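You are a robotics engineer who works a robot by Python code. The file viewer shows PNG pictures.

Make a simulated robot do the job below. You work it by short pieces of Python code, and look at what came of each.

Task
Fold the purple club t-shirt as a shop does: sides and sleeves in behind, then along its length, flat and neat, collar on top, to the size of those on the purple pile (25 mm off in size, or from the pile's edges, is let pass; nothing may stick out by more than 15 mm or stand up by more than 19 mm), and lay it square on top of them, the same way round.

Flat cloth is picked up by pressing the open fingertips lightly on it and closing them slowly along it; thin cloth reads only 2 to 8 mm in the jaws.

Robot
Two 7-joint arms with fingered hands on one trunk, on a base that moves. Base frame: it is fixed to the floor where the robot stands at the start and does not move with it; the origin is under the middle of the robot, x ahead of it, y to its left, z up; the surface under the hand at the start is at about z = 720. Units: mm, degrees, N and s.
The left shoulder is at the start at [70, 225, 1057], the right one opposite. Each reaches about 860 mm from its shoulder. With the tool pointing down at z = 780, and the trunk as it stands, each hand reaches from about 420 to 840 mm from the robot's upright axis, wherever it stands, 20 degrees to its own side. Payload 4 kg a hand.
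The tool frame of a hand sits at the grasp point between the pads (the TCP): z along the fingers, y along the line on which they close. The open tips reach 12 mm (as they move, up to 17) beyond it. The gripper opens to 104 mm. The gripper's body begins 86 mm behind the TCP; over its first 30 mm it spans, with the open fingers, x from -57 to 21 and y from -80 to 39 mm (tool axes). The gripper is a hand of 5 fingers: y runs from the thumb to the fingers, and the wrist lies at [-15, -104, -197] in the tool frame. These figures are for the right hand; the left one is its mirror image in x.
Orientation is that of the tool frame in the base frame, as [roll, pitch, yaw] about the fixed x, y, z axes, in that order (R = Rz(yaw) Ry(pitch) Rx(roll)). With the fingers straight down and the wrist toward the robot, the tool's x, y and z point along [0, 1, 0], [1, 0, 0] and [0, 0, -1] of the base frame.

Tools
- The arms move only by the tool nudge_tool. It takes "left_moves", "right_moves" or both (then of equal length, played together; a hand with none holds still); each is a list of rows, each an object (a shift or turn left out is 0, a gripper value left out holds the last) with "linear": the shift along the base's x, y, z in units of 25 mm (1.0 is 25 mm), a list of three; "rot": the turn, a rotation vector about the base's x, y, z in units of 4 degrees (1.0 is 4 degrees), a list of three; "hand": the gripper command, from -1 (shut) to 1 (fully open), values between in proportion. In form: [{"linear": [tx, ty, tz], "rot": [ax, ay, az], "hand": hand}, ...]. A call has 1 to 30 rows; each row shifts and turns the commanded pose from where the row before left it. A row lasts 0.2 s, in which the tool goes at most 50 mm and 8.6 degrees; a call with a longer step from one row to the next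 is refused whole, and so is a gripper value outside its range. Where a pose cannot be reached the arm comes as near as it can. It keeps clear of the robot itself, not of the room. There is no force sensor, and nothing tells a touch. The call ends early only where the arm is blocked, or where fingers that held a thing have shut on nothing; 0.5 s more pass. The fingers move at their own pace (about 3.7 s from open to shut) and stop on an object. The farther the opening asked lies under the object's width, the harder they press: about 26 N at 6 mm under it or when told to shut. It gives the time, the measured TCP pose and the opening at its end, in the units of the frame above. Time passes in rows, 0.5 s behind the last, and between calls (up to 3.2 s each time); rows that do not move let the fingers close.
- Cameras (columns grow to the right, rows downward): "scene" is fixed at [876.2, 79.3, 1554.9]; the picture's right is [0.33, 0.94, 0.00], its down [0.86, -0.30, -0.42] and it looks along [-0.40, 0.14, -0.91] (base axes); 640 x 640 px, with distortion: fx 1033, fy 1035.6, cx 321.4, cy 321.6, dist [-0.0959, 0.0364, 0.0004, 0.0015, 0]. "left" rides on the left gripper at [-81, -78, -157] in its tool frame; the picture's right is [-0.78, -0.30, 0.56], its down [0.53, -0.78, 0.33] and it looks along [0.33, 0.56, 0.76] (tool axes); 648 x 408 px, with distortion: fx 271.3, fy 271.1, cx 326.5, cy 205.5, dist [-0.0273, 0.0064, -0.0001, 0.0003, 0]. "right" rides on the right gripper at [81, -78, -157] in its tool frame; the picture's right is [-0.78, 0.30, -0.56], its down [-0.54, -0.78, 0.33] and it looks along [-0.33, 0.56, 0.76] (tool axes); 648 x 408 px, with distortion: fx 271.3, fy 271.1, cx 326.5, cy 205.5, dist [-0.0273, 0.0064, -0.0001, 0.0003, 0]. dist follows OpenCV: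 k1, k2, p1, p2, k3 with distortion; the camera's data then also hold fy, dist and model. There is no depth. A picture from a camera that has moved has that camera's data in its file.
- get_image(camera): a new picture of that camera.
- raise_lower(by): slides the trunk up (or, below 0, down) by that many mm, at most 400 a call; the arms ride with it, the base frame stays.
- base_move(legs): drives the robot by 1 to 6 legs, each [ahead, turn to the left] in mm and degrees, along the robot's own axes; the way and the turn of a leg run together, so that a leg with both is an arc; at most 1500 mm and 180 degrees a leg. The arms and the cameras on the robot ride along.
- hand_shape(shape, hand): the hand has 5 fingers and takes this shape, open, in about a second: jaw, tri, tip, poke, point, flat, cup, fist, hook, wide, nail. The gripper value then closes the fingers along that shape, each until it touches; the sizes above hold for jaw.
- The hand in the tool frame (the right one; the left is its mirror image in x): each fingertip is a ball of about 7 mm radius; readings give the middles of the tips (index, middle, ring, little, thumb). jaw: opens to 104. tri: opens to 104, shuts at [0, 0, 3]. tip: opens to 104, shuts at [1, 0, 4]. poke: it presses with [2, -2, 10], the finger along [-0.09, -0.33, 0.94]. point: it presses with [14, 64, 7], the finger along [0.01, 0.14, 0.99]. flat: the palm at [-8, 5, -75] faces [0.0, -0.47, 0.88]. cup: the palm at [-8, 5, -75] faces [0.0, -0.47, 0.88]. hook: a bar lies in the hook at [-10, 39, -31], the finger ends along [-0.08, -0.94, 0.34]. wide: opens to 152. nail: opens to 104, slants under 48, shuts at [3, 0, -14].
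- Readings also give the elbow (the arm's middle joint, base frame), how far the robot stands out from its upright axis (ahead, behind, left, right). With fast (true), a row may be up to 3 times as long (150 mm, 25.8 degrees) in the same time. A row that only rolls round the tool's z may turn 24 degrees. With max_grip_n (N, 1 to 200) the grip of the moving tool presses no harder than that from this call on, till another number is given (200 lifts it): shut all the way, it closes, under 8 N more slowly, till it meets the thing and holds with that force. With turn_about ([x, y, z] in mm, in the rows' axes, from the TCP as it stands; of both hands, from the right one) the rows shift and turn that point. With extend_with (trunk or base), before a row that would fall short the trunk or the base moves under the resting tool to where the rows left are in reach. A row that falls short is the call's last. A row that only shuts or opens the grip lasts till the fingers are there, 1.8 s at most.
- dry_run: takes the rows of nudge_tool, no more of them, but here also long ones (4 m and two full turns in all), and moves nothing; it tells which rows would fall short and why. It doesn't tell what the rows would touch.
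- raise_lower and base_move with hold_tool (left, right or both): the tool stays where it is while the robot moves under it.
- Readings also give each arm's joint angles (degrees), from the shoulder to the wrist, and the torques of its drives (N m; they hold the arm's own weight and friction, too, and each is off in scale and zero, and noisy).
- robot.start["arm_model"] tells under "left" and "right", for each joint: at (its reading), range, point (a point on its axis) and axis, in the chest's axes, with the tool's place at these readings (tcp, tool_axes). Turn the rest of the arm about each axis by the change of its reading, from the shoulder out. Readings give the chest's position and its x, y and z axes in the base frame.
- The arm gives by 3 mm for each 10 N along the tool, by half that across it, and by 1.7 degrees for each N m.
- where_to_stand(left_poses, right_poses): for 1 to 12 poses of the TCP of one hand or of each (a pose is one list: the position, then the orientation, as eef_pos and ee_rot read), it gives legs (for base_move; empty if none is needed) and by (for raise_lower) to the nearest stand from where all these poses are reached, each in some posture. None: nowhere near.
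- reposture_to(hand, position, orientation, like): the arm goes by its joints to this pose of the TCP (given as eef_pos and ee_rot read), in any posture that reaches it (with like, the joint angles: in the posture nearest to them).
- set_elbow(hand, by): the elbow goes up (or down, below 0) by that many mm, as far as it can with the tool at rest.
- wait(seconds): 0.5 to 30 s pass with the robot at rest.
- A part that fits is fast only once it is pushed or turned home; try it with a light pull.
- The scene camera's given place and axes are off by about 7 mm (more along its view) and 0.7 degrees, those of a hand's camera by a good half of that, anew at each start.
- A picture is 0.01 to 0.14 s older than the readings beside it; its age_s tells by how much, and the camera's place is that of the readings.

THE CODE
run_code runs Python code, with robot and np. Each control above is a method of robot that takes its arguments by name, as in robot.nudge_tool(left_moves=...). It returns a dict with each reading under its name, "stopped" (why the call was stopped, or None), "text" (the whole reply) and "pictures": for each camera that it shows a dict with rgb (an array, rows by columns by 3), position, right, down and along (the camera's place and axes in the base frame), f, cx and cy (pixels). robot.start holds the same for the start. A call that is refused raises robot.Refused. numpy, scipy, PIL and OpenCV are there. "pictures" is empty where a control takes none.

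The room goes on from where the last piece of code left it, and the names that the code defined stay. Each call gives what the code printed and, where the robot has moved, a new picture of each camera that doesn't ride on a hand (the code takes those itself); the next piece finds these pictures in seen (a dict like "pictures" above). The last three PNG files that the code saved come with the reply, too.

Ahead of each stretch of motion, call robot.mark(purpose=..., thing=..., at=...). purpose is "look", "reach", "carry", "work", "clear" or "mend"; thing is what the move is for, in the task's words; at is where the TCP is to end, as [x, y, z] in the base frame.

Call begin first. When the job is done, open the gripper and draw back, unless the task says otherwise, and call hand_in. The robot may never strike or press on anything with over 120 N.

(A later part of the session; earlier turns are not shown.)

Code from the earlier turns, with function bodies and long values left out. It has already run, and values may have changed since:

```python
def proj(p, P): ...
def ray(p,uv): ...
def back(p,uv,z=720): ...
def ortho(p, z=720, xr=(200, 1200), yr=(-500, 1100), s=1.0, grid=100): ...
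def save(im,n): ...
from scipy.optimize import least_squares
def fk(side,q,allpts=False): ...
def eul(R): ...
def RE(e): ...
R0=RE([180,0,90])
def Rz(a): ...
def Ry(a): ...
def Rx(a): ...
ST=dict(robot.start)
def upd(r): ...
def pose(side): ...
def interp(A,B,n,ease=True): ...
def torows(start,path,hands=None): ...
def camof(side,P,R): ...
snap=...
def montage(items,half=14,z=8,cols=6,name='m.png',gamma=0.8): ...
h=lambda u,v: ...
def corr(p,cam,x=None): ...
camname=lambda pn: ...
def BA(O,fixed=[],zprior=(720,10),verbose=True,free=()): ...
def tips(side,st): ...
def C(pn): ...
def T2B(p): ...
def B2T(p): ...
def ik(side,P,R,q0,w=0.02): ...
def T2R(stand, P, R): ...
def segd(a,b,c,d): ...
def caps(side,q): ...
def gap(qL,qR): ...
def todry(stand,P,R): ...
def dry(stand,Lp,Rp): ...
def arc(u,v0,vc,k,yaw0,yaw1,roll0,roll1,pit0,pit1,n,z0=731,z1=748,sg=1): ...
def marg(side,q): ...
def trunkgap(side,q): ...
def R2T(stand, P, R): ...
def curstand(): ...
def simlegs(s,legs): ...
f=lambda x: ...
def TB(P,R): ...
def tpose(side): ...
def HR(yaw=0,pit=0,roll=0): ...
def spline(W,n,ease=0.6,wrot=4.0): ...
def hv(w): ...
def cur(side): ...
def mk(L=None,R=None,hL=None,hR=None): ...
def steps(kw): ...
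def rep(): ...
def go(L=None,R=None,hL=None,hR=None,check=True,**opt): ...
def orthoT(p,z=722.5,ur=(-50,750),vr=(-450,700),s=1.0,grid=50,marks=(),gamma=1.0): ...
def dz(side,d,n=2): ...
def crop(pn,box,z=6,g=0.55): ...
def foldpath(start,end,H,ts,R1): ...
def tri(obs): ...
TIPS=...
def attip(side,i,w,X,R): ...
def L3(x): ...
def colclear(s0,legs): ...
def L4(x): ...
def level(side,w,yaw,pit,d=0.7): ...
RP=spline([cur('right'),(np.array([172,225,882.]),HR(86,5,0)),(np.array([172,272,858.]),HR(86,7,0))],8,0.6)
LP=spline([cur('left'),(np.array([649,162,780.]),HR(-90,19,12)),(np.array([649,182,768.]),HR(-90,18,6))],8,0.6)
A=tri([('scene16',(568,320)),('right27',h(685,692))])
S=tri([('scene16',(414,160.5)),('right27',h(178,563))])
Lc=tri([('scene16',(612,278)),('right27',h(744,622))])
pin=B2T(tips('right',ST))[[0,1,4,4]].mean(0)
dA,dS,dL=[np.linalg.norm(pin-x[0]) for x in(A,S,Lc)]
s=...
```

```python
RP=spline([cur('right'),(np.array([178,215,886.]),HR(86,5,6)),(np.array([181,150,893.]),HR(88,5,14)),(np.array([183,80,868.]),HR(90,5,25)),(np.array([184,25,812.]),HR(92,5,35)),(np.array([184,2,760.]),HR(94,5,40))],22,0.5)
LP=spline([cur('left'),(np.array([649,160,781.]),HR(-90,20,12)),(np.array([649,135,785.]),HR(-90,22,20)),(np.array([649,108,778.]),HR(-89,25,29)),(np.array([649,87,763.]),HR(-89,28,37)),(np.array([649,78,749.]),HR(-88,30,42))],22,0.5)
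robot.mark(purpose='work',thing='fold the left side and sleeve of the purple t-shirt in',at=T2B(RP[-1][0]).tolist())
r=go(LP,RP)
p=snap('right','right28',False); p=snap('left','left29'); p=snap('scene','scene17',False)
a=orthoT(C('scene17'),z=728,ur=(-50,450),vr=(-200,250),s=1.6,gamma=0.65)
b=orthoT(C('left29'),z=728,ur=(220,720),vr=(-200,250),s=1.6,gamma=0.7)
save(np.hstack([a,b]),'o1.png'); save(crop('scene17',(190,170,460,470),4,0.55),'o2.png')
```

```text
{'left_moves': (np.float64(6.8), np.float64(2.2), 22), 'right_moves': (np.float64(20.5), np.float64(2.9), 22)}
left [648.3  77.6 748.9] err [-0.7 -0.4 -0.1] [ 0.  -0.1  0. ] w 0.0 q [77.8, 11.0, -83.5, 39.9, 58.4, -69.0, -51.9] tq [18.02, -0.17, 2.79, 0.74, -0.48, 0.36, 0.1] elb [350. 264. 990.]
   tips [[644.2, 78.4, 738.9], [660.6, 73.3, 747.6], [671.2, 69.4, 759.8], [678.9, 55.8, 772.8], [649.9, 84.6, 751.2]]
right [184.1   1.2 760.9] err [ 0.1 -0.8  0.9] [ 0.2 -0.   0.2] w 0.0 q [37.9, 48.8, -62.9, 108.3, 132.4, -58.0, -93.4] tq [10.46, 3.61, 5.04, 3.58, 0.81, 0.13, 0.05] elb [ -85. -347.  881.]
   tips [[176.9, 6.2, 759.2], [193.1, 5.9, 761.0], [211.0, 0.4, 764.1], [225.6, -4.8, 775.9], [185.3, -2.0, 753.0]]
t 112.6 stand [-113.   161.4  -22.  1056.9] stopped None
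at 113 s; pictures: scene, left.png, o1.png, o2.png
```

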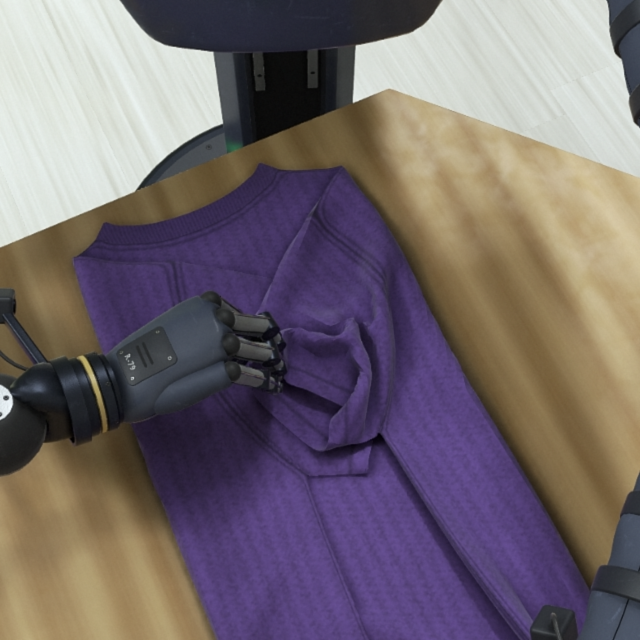

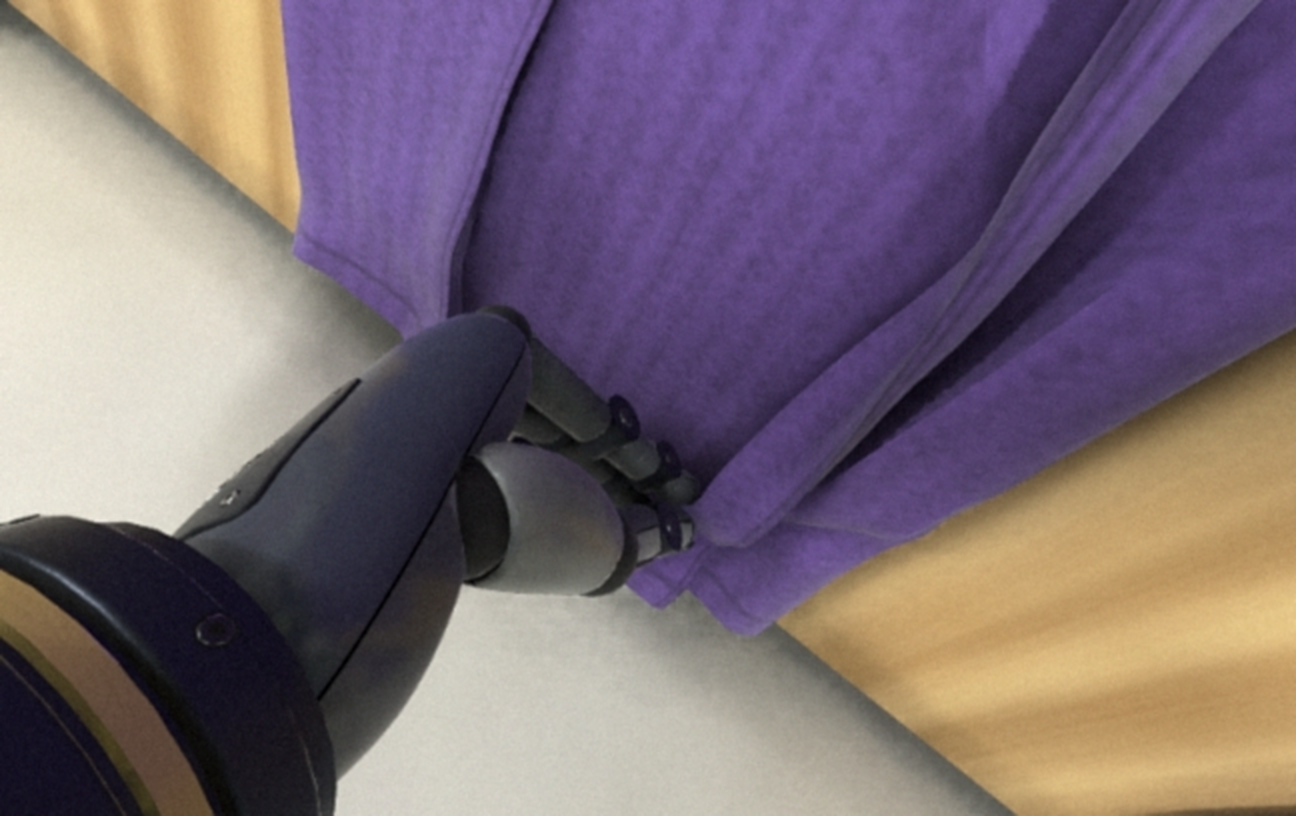

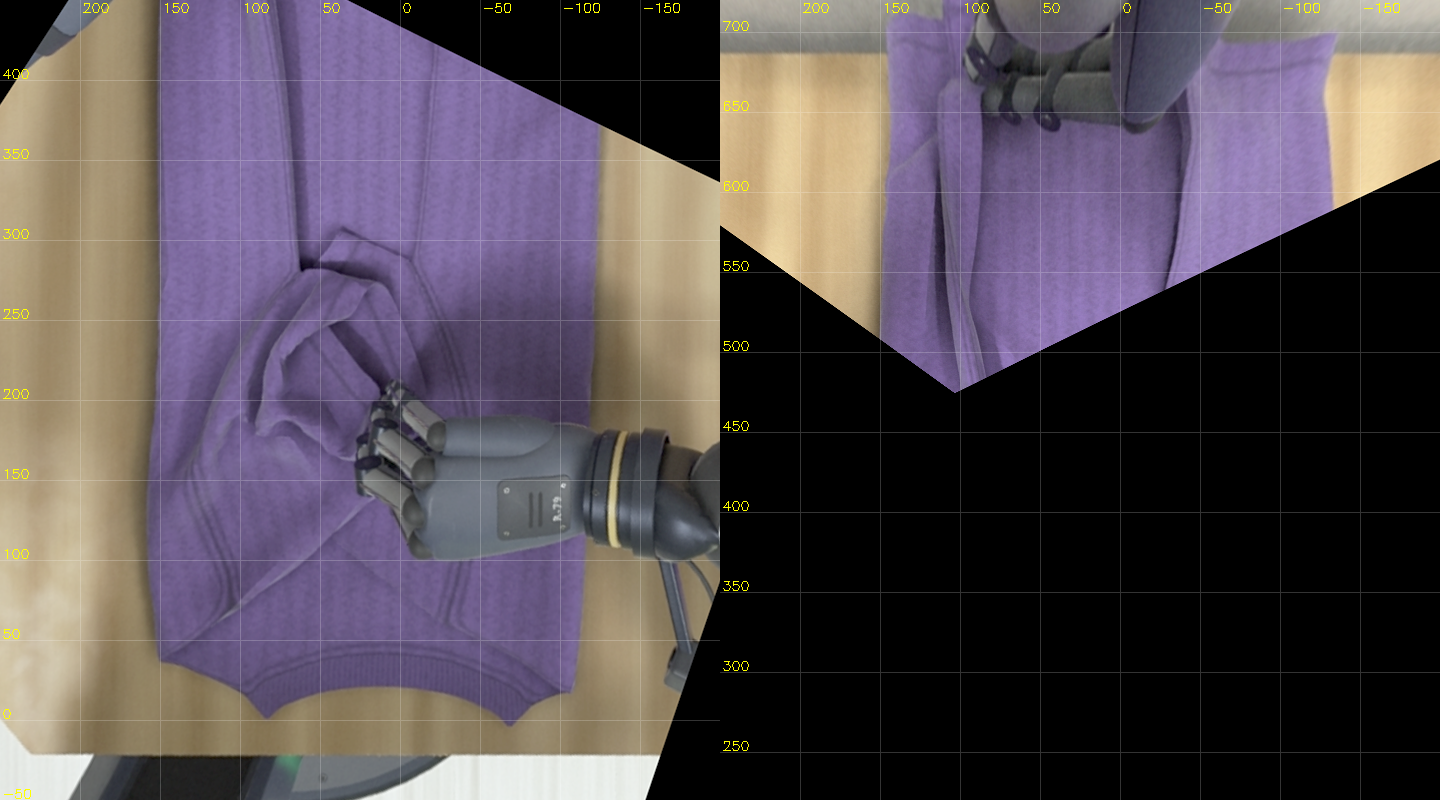

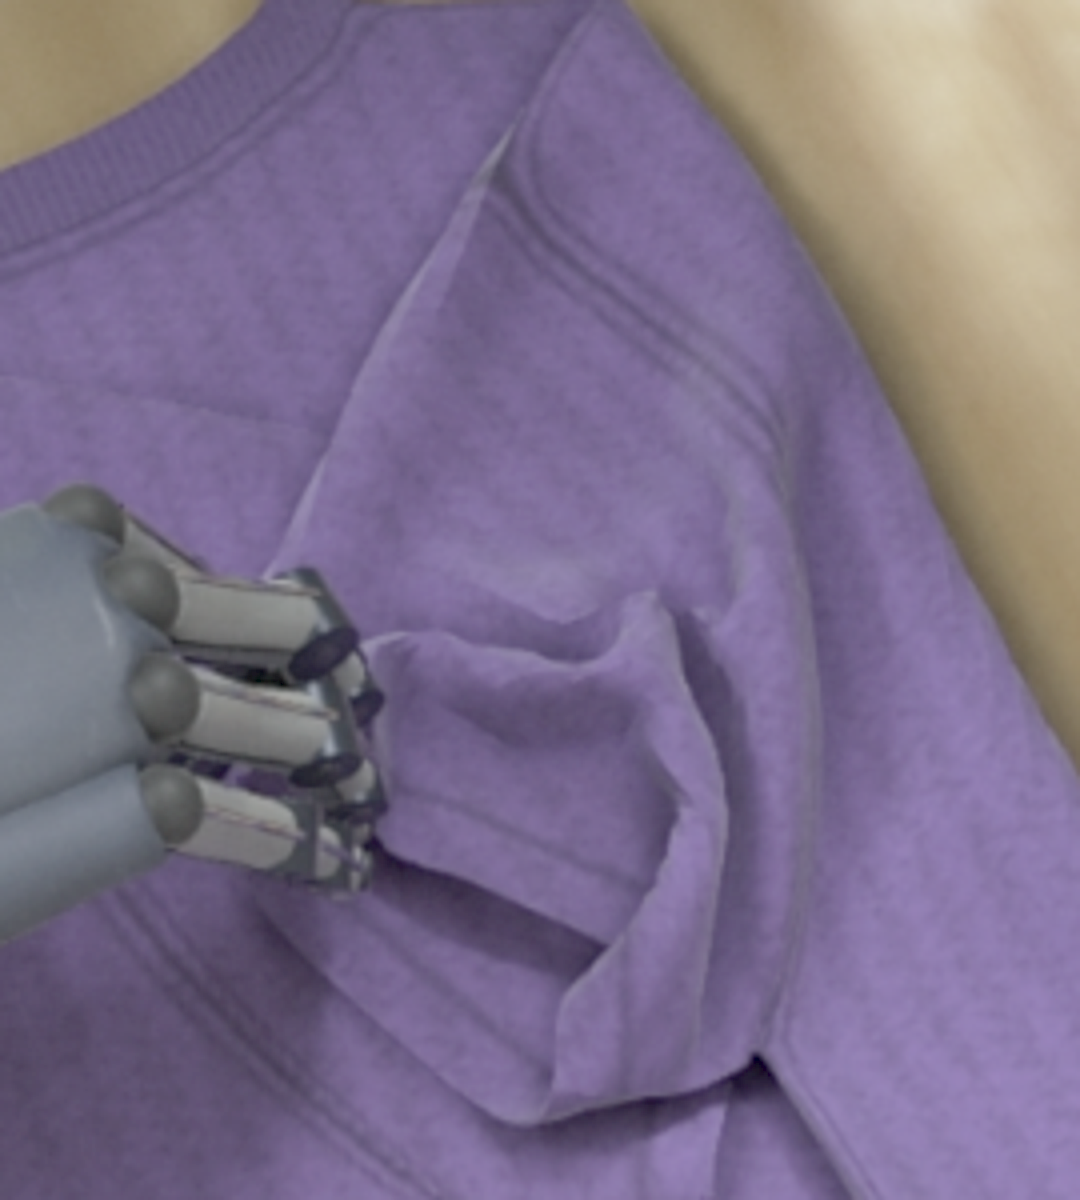

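```python
PL,RL=cur('left');PR,RR=cur('right')
LP=spline([(PL,RL),(PL+[0,-2,6],HR(-88,29,36))],2,0); LP+=spline([LP[-1],(PL+[-1,-8,10],HR(-88,27,24))],3,0); LP+=spline([LP[-1],(PL+[-8,-20,22],HR(-90,25,10)),(PL+[-20,-15,45],HR(-92,22,0))],6,0.5)
RP=spline([(PR,RR),(PR+[0,-8,0],RR)],5,0); RP+=spline([RP[-1],(PR+[2,-40,10],HR(92,5,32)),(PR+[10,-55,55],HR(85,5,15))],6,0.5)
robot.mark(purpose='clear',thing='the folded left side of the purple t-shirt',at=T2B(LP[-1][0]).tolist())
r=go(LP,RP,[None,hv(30)],hv(30))
p=snap('right','right29'); p=snap('left','left30'); p=snap('scene','scene18',False)
save(crop('scene18',(190,170,460,470),4,0.55),'o2.png')
```

```text
{'left_moves': (np.float64(11.4), np.float64(4.8), 11), 'right_moves': (np.float64(17.3), np.float64(5.5), 11)}
left [627.3  62.5 793.8] err [-1.7 -0.5 -0.2] [-0.   0.1 -0.1] w 31.0 q [69.7, 31.3, -63.6, 62.4, 81.1, -55.7, -54.9] tq [15.93, 1.96, 4.65, 2.4, 0.01, 0.76, 0.13] elb [351. 385. 964.]
   tips [[623.7, 41.0, 787.6], [639.1, 39.5, 794.0], [652.0, 39.6, 804.3], [660.8, 36.9, 820.5], [629.0, 85.6, 791.6]]
right [193.7 -53.7 816. ] err [-0.3 -0.7  1. ] [-0.1  0.  -0.4] w 30.8 q [58.4, 56.5, -67.5, 121.0, 112.4, -57.9, -57.1] tq [12.1, 2.88, 6.59, 1.24, 0.64, 0.5, -0.03] elb [ -73. -383.  960.]
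   tips [[190.2, -31.2, 817.7], [207.0, -33.5, 818.8], [223.2, -35.8, 823.4], [237.1, -38.3, 836.5], [192.1, -74.8, 806.8]]
t 115.3 stand [-113.   161.4  -22.  1056.5] stopped None
at 115 s; pictures: scene, right.png, left.png, o2.png
```

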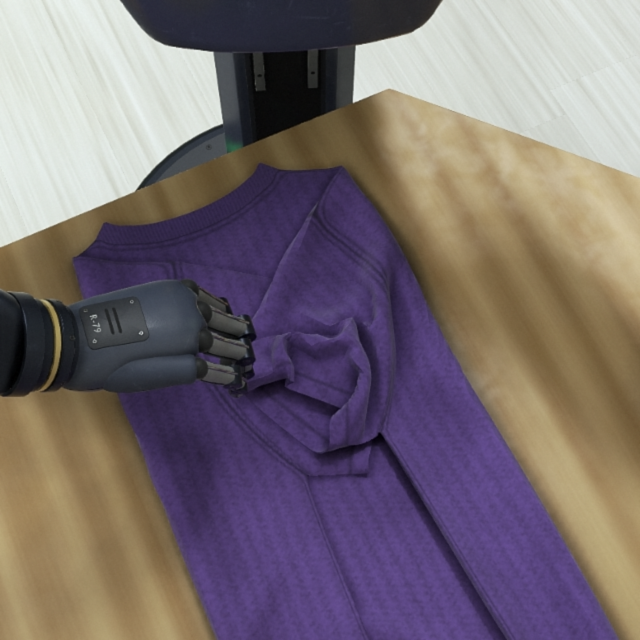

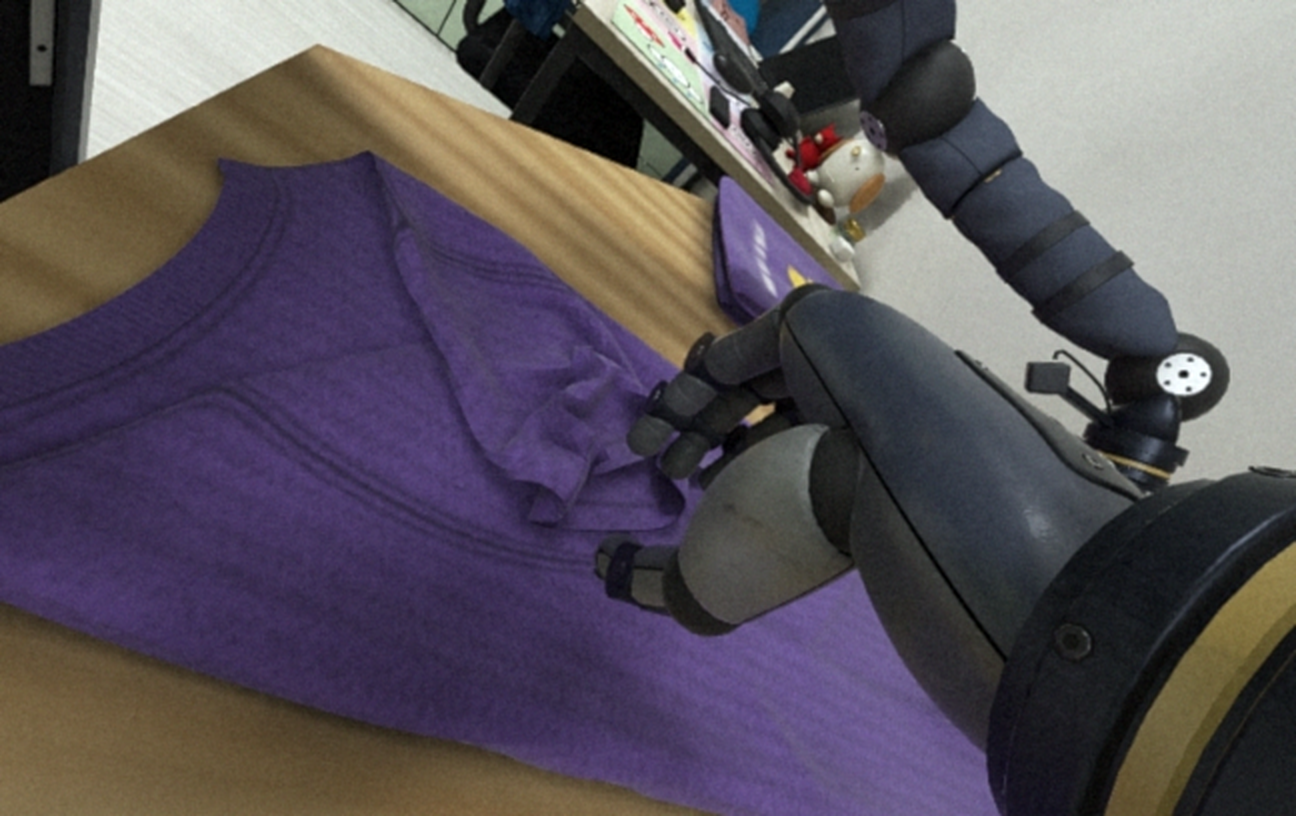

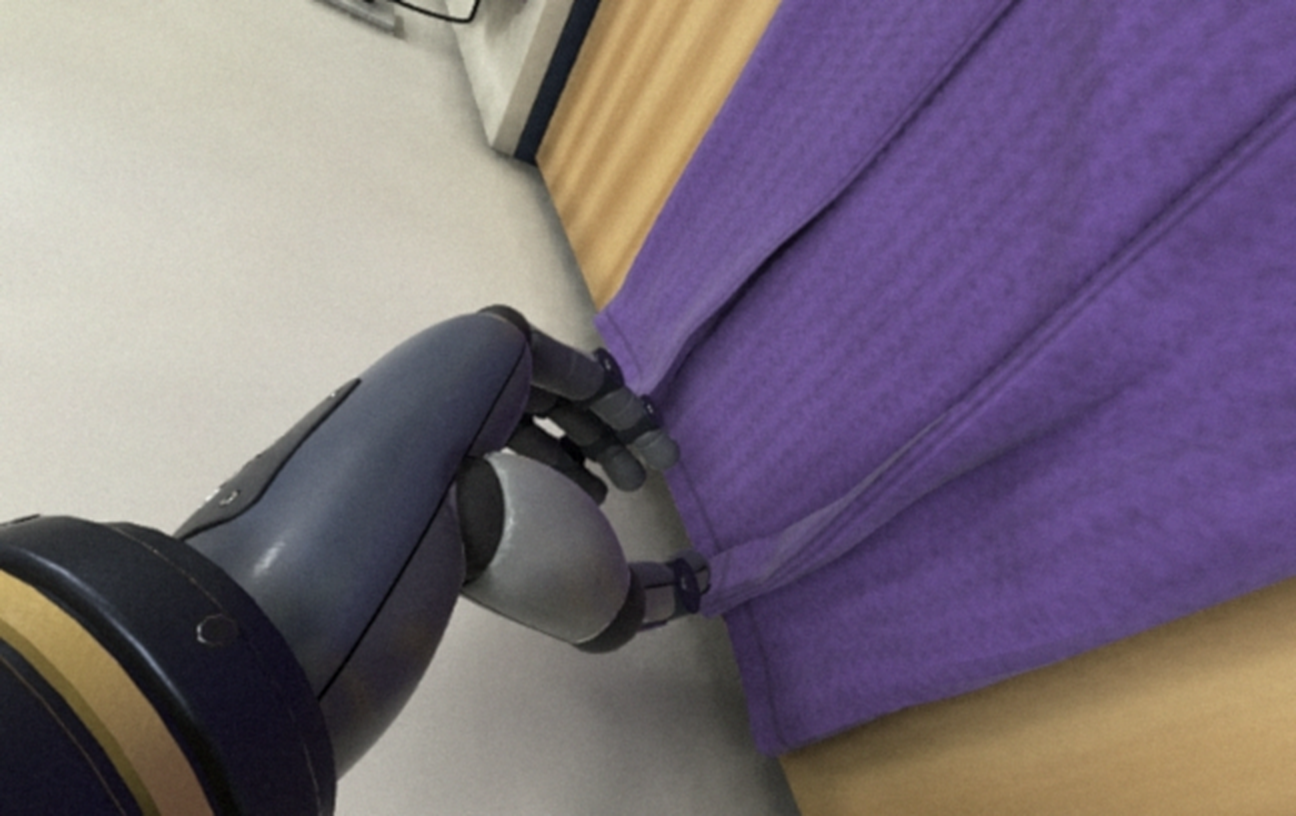

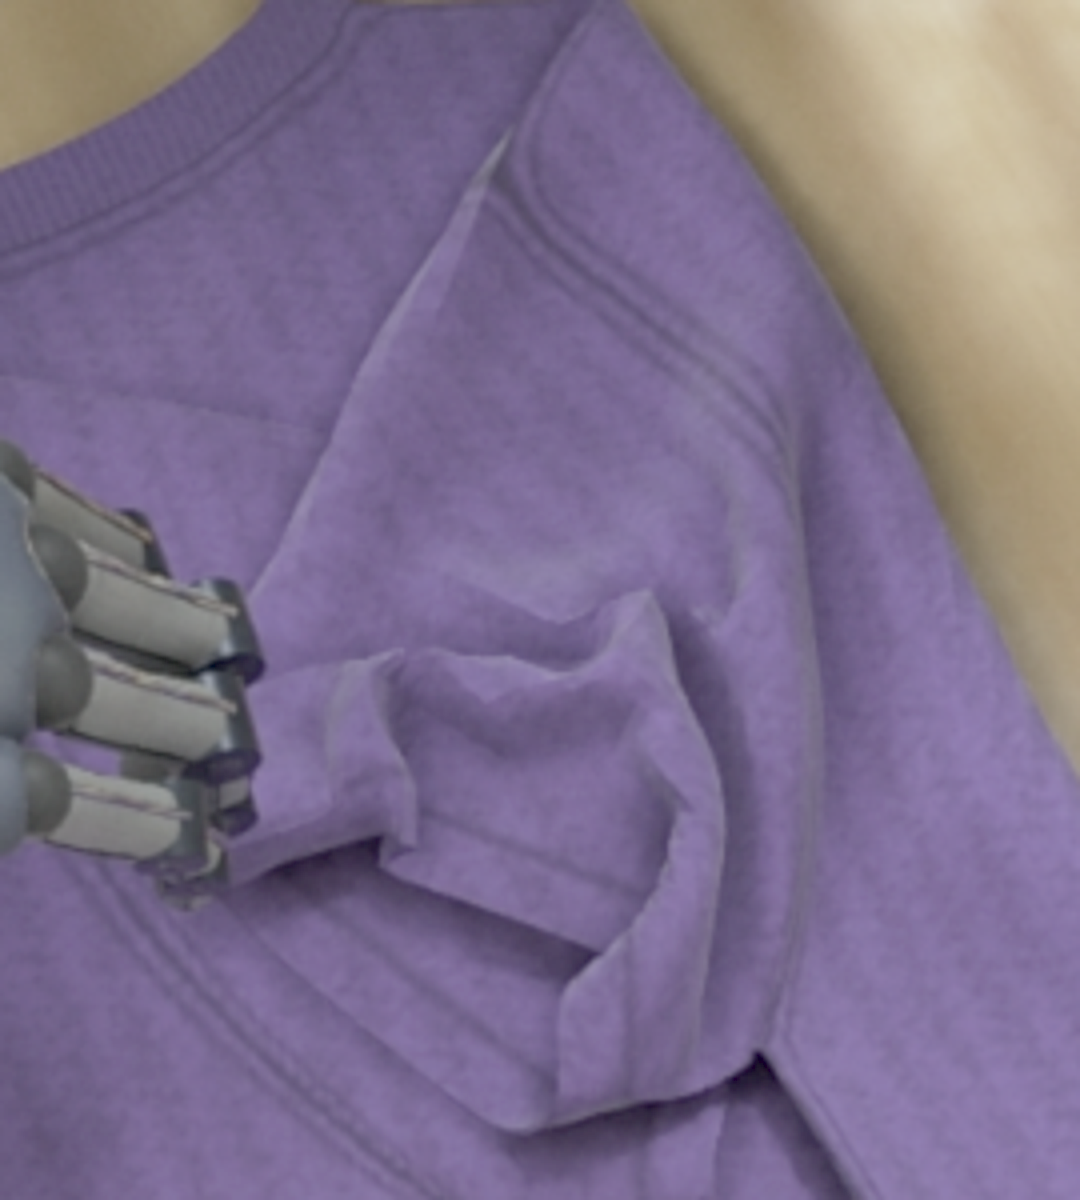

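```python
print('tip',tri([('scene18',(247.5,392.5)),('right29',h(545,522))]))
print('ridge',tri([('scene18',(352.5,317.5)),('right29',h(578,347))]))
print('lowcorner',tri([('scene18',(321,452.5)),('right29',h(672,522))]))
print('wing',tri([('scene18',(290,333)),('right29',h(538,415))]))
for z in(728,740,752): print(z,B2T(back(C('left30'),[h(712,617),h(715,553),h(800,570),h(940,420),h(770,755),h(645,400),h(595,320)],z)).round().tolist())
save(orthoT(C('scene18'),z=738,ur=(0,350),vr=(-130,200),s=3,gamma=0.6,grid=25),'o1.png')
Rp=HR(-100,20,-16)
a=[attip('left',4,31,x,Rp) for x in([648,116,775],[655,114,741],[655,85,741],[655,58,744],[655,66,748],[655,70,731],[650,70,790])]
Rpin=HR(-112,0,0)
b=[(np.array([400,170,820.]),HR(-108,8,0)),attip('left',0,31,[200,139,770],Rpin),attip('left',0,31,[200,139,729],Rpin)]
Rs=level('right',51,32,0,0.3); print(eul(Rs))
c=[(np.array([211,21,790.]),Rs),(np.array([211,21,738.]),Rs),(np.array([208,-17,738.]),Rs)]
print(robot.dry_run(**mk(a+b+[b[-1]]*3,[cur('right')]*10+c))['text'])
```

```text
tip (array([201.3, -20.4, 726.3]), [0.8, 0.8])
ridge (array([187. ,  84.7, 747.5]), [0.6, 0.6])
lowcorner (array([277.3,  10.4, 735.7]), [0.8, 0.8])
wing (array([175.8,  30.6, 739.7]), [3.5, 3.5])
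728 [[695.0, 82.0, 728.0], [676.0, 58.0, 728.0], [636.0, 88.0, 728.0], [555.0, 75.0, 728.0], [693.0, 142.0, 728.0], [680.0, -44.0, 728.0], [695.0, -133.0, 728.0]]
740 [[682.0, 86.0, 740.0], [665.0, 64.0, 740.0], [627.0, 92.0, 740.0], [551.0, 80.0, 740.0], [680.0, 142.0, 740.0], [668.0, -32.0, 740.0], [682.0, -115.0, 740.0]]
752 [[669.0, 90.0, 752.0], [653.0, 69.0, 752.0], [618.0, 95.0, 752.0], [547.0, 84.0, 752.0], [667.0, 142.0, 752.0], [656.0, -20.0, 752.0], [669.0, -97.0, 752.0]]
[178.85836572  -1.82625714 122.01819648]
every row is in reach
left fingertips at the last pose, as now bent (base frame): [[551.0, 285.0, 729.0], [567.0, 280.0, 729.0], [583.0, 276.0, 733.0], [596.0, 270.0, 745.0], [568.0, 327.0, 730.0]]
right fingertips at the last pose, as now bent (base frame): [[592.0, 149.0, 736.0], [603.0, 136.0, 735.0], [613.0, 123.0, 738.0], [624.0, 112.0, 750.0], [561.0, 116.0, 735.0]]
at 115 s; pictures: scene, o1.png
```

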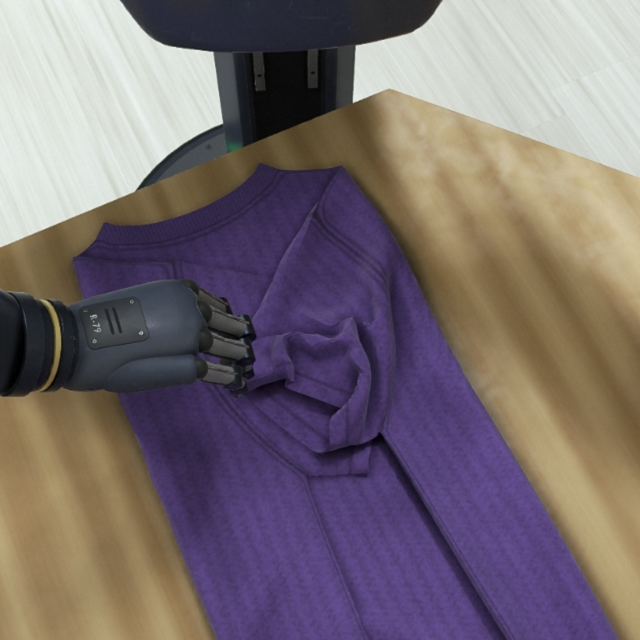

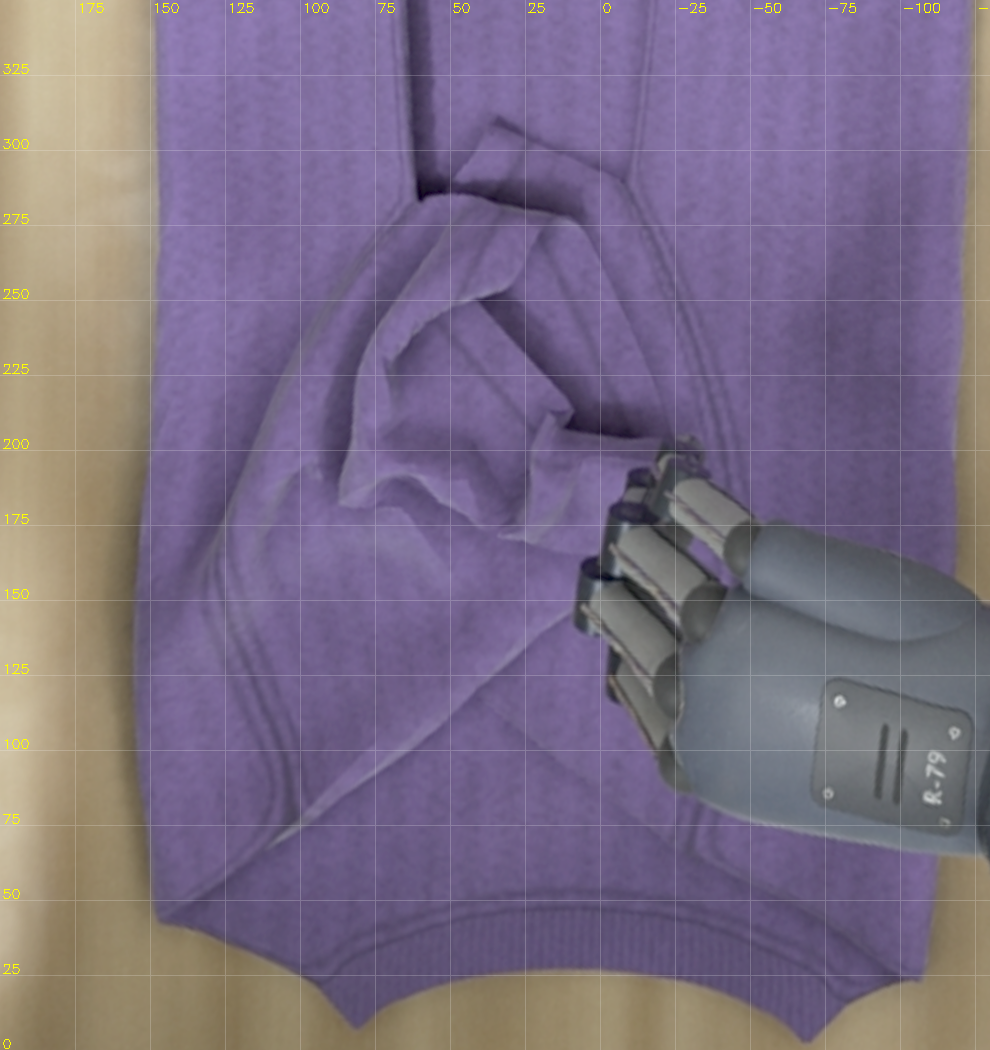

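```python
Rp=HR(-100,20,-16)
A=lambda x: attip('left',4,31,x,Rp)
LP=spline([cur('left'),A([650,112,772]),A([658,112,739])],8,0.6)+spline([A([658,112,739]),A([658,80,739]),A([658,45,742])],8,0.3)+spline([A([658,45,742]),A([660,56,750]),A([662,61,731])],5,0.5)
LP+=[LP[-1]]*2+spline([LP[-1],A([655,70,790])],4,0.5)
robot.mark(purpose='mend',thing='smooth the turned-back hem corner of the purple t-shirt',at=T2B(LP[-1][0]).tolist())
r=go(LP,None)
p=snap('left','left31')
```

```text
{'left_moves': (np.float64(18.1), np.float64(3.9), 27)}
left [649.5  47.8 796.8] err [-0.7 -0.3 -0.9] [ 0.4  0.1 -0.3] w 31.0 q [67.6, 26.8, -54.7, 46.8, 99.6, -56.2, -82.0] tq [17.45, 1.12, 4.0, 3.21, 0.59, 0.51, 0.03] elb [350. 362. 953.]
   tips [[642.9, 26.2, 795.5], [658.2, 24.0, 802.0], [671.3, 24.6, 812.0], [680.2, 24.3, 828.4], [654.2, 69.4, 789.5]]
right [194.1 -53.8 816.1] err [ 0.1 -0.8  1.1] [-0.  -0.1 -0.3] w 30.8 q [58.3, 56.5, -67.5, 120.9, 112.5, -57.9, -57.4] tq [11.96, 3.26, 6.45, 2.15, 0.56, 0.59, 0.0] elb [ -73. -383.  960.]
   tips [[190.5, -31.3, 817.8], [207.3, -33.5, 819.0], [223.5, -35.8, 823.5], [237.4, -38.3, 836.8], [192.6, -74.8, 806.9]]
t 121.1 stand [-113.   161.4  -22.  1057.2] stopped None
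at 121 s; pictures: scene, left.png
```

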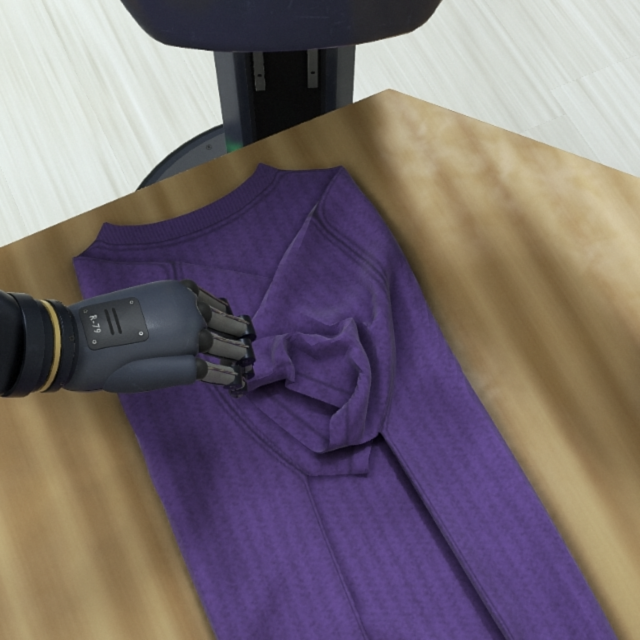

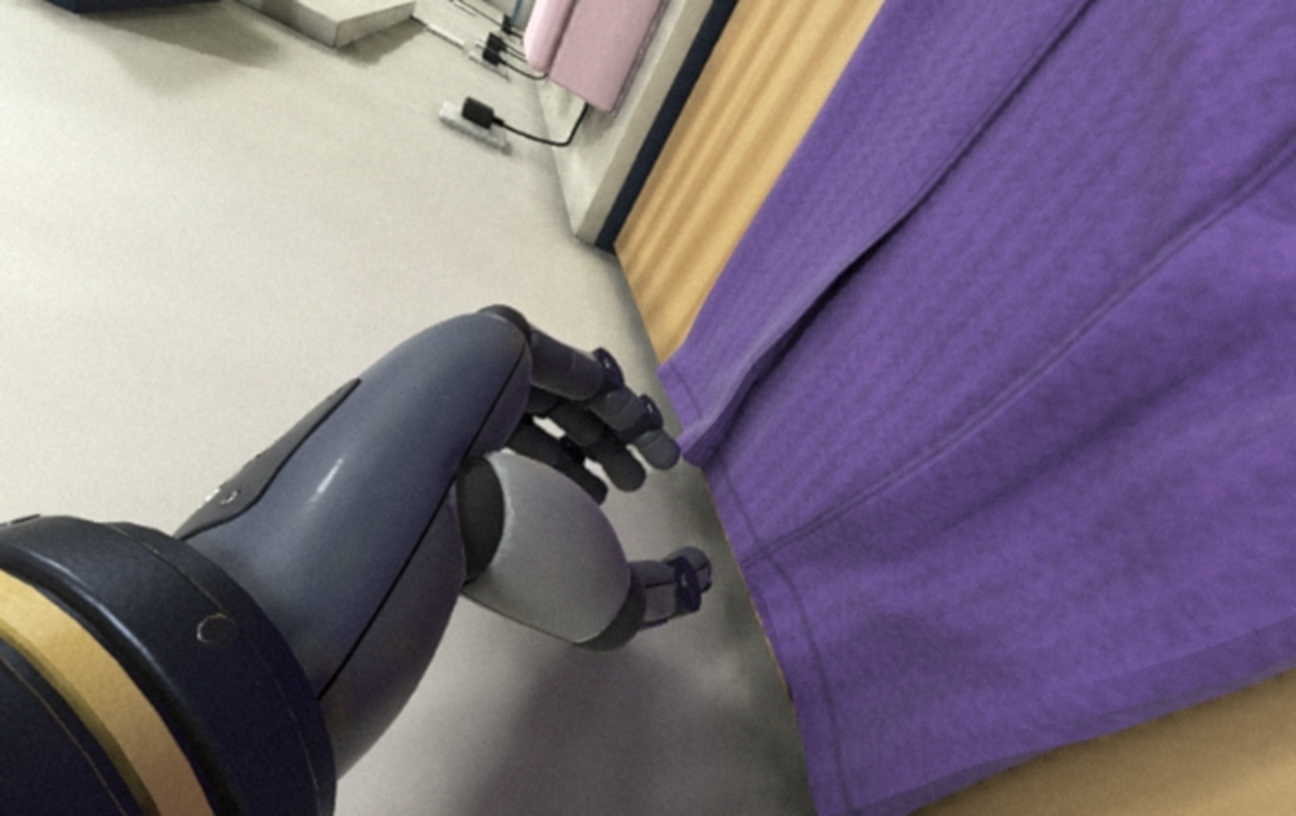

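```python
print(tri([('left31',h(680,445)),('left25',h(366,322))]),tri([('left31',h(700,465)),('left27',h(518,265))]))
for Rq in(HR(-80,35,5),HR(-65,38,0),HR(-70,42,-5)):
    B=lambda x: attip('left',0,31,x,Rq)
    print((B([655,-46,731])[0]+TIPS['left'](31)@Rq.T).round().tolist())
    print(robot.dry_run(**mk([B([650,-40,775]),B([655,-46,750]),B([655,-46,731])]))['text'][:200])
```

```text
(array([697.3, -59.1, 729.7]), [0.2, 0.2]) (array([659.6,   5.6, 760.3]), [0.3, 0.3])
[[655.0, -46.0, 731.0], [669.0, -44.0, 741.0], [680.0, -42.0, 753.0], [685.0, -43.0, 773.0], [653.0, 0.0, 735.0]]
every row is in reach
left fingertips at the last pose, as now bent (base frame): [[1025.0, 155.0, 731.0], [1038.0, 159.0, 740.0], [1048.0, 162.0, 753.0], [1054.0, 161.0, 771.0], [1017.0, 200.0, 734.0
[[655.0, -46.0, 731.0], [667.0, -39.0, 741.0], [676.0, -32.0, 752.0], [680.0, -27.0, 772.0], [643.0, -2.0, 723.0]]
every row is in reach
left fingertips at the last pose, as now bent (base frame): [[1025.0, 155.0, 730.0], [1036.0, 164.0, 740.0], [1044.0, 171.0, 752.0], [1047.0, 176.0, 770.0], [1008.0, 197.0, 723.0
[[655.0, -46.0, 731.0], [667.0, -39.0, 741.0], [676.0, -33.0, 754.0], [678.0, -28.0, 773.0], [647.0, -1.0, 721.0]]
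every row is in reach
left fingertips at the last pose, as now bent (base frame): [[1025.0, 155.0, 730.0], [1036.0, 163.0, 741.0], [1043.0, 171.0, 753.0], [1046.0, 176.0, 772.0], [1012.0, 197.0, 721.0
at 121 s; pictures: scene
```

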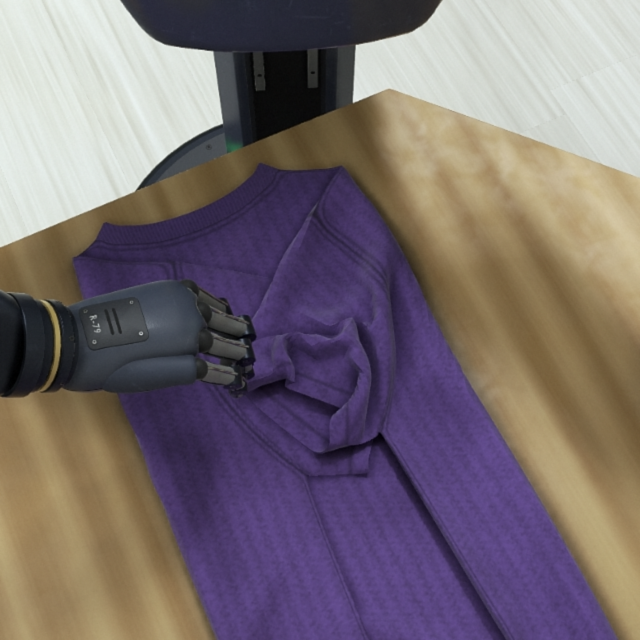

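```python
Rq=HR(-80,35,8); B=lambda x: attip('left',0,31,x,Rq)
def HT(side,yaw,th,w,d=0.5):
    sg=1 if side=='right' else -1; T=TIPS[side](w)
    M=lambda a: Rz(yaw)@R0@Ry(-sg*th)@Rx(a)
    return M(least_squares(lambda a:[(M(a[0])@T[0])[2]-(M(a[0])@T[4])[2]-d],[0.]).x[0])
Rs=HT('right',38,9,53,0.0); gS=attip('right',4,53,[186,-5,735],Rs); print((gS[0]+TIPS['right'](53)@Rs.T).round(1))
Rpin=HR(-112,0,0)
LP=spline([cur('left'),B([658,-42,770]),B([665,-46,730.5])],9,0.8); LP+=[LP[-1]]*2
LP+=spline([LP[-1],B([655,-40,775]),(np.array([420,120,835.]),HR(-102,14,0)),attip('left',0,31,[205,140,785],Rpin)],19,0.5)
RP=[cur('right')]*16+spline([cur('right'),(gS[0]+[0,0,52],Rs)],14,0.7)
robot.mark(purpose='mend',thing='smooth the hem corner and left sleeve of the purple t-shirt',at=T2B(LP[-1][0]).tolist())
r=go(LP,RP,None,[None]*16+[hv(53)])
p=snap('left','left32'); p=snap('right','right30')
```

```text
[[236.   41.5 735. ]
 [246.2  28.4 737.9]
 [255.6  16.1 744. ]
 [265.    6.7 759.6]
 [186.   -5.  735. ]]
{'left_moves': (np.float64(42.7), np.float64(6.0), 30), 'right_moves': (np.float64(7.5), np.float64(4.9), 30)}
left [218.1 158.8 788.8] err [-0.7  0.1 -0.2] [-0.  -0.1 -0. ] w 30.1 q [57.7, 64.4, -71.9, 139.0, 85.2, -57.6, -21.4] tq [6.22, 3.63, 3.61, 1.61, 0.22, 0.88, 0.02] elb [274. 560. 978.]
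   tips [[205.5, 140.5, 784.4], [220.7, 133.4, 784.5], [235.6, 128.1, 789.3], [248.0, 120.7, 801.1], [226.7, 180.2, 786.1]]
right [212.7  16.6 792.6] err [-0.  -0.   1.6] [ 0.2  0.  -0.1] w 51.9 q [58.6, 36.0, -77.2, 139.3, 39.0, -77.2, 34.1] tq [12.19, 0.88, 5.34, 2.49, -0.55, 0.6, -0.02] elb [  22. -328.  917.]
   tips [[235.8, 40.5, 788.8], [246.7, 29.1, 791.2], [255.7, 15.8, 798.5], [265.9, 6.6, 812.2], [186.8, -5.0, 788.8]]
t 127.5 stand [-113.   161.4  -22.  1057.8] stopped None
at 127 s; pictures: scene, left.png, right.png
```

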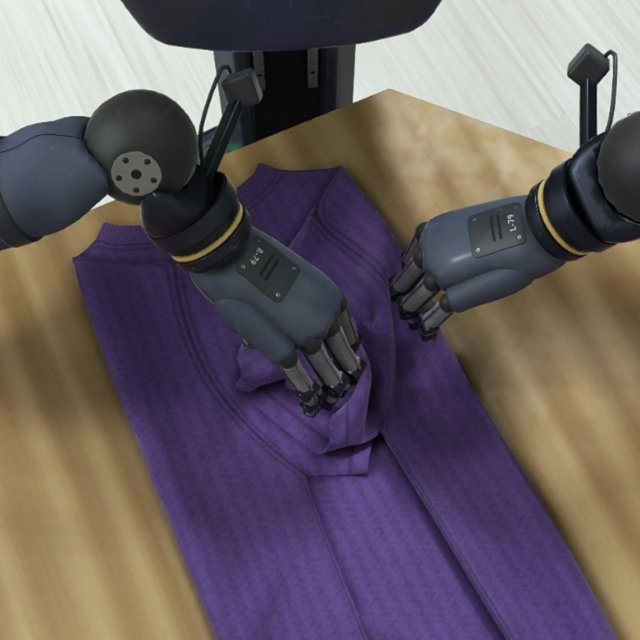

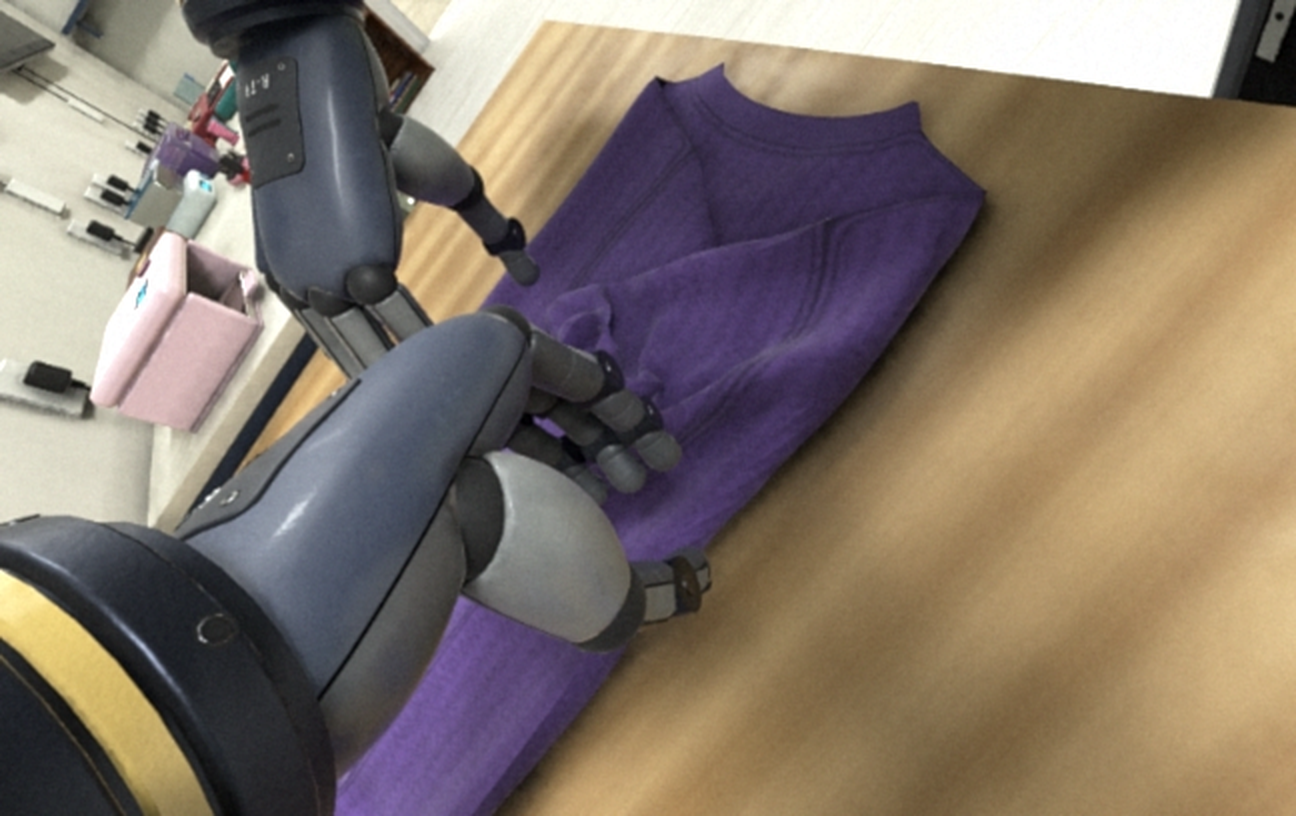

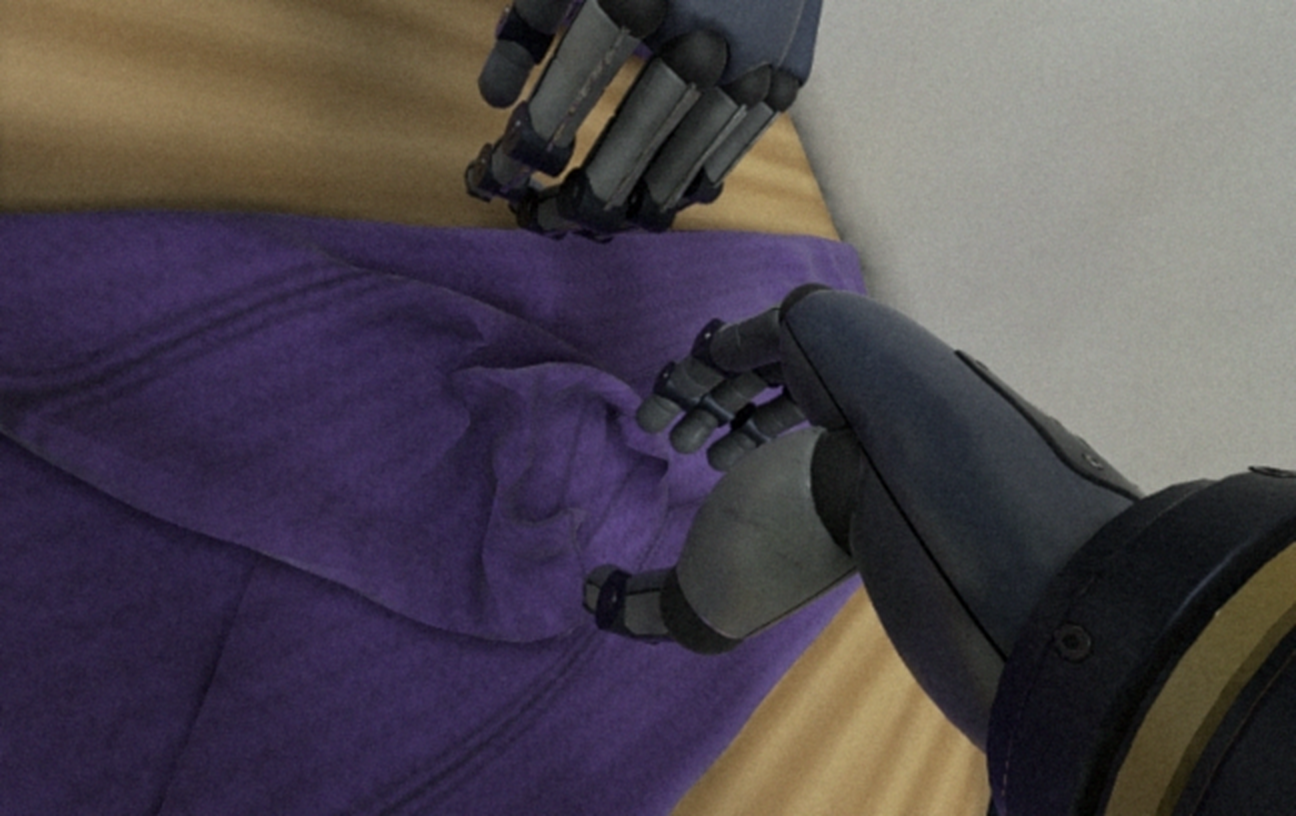

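```python
Rs=HT('right',42,9,53,0.0); gS=attip('right',4,53,[184,-6,734.0],Rs); print((gS[0]+TIPS['right'](53)@Rs.T).round(1))
LP=spline([cur('left'),attip('left',0,31,[203,143,728],Rpin)],7,0.9)
RP=[cur('right')]*2+spline([cur('right'),gS],7,0.9)
robot.mark(purpose='mend',thing='smooth the left sleeve of the purple t-shirt',at=T2B(gS[0]).tolist())
r=go(LP,RP)
p=snap('left','left33',False); p=snap('right','right31')
```

```text
[[230.6  43.9 734. ]
 [241.7  31.5 736.9]
 [252.   19.9 743. ]
 [262.   11.2 758.6]
 [184.   -6.  734. ]]
{'left_moves': (np.float64(12.3), np.float64(0.0), 9), 'right_moves': (np.float64(11.4), np.float64(0.9), 9)}
left [216.1 160.7 734.5] err [-0.7 -0.9  2.5] [-0.5 -0.1 -0. ] w 30.2 q [52.3, 64.1, -77.9, 135.5, 77.8, -51.1, -25.1] tq [4.27, 4.93, 2.16, 1.37, -0.21, 0.1, -0.02] elb [266. 562. 962.]
   tips [[202.7, 143.5, 730.4], [218.8, 137.2, 731.5], [233.6, 130.1, 735.3], [246.0, 122.7, 747.1], [224.7, 182.2, 731.6]]
right [208.8  17.5 739.6] err [-0.3  0.   1.6] [0.1 0.1 0.1] w 52.0 q [52.8, 38.3, -81.9, 135.5, 32.7, -68.4, 28.2] tq [11.56, 1.48, 4.77, 3.06, -0.49, 0.62, -0.03] elb [  -2. -329.  895.]
   tips [[230.1, 43.0, 735.8], [241.9, 32.4, 738.2], [251.8, 19.9, 745.5], [262.7, 11.4, 759.2], [184.6, -6.0, 735.9]]
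t 129.5 stand [-113.   161.4  -22.  1057.1] stopped None
at 130 s; pictures: scene, right.png
```

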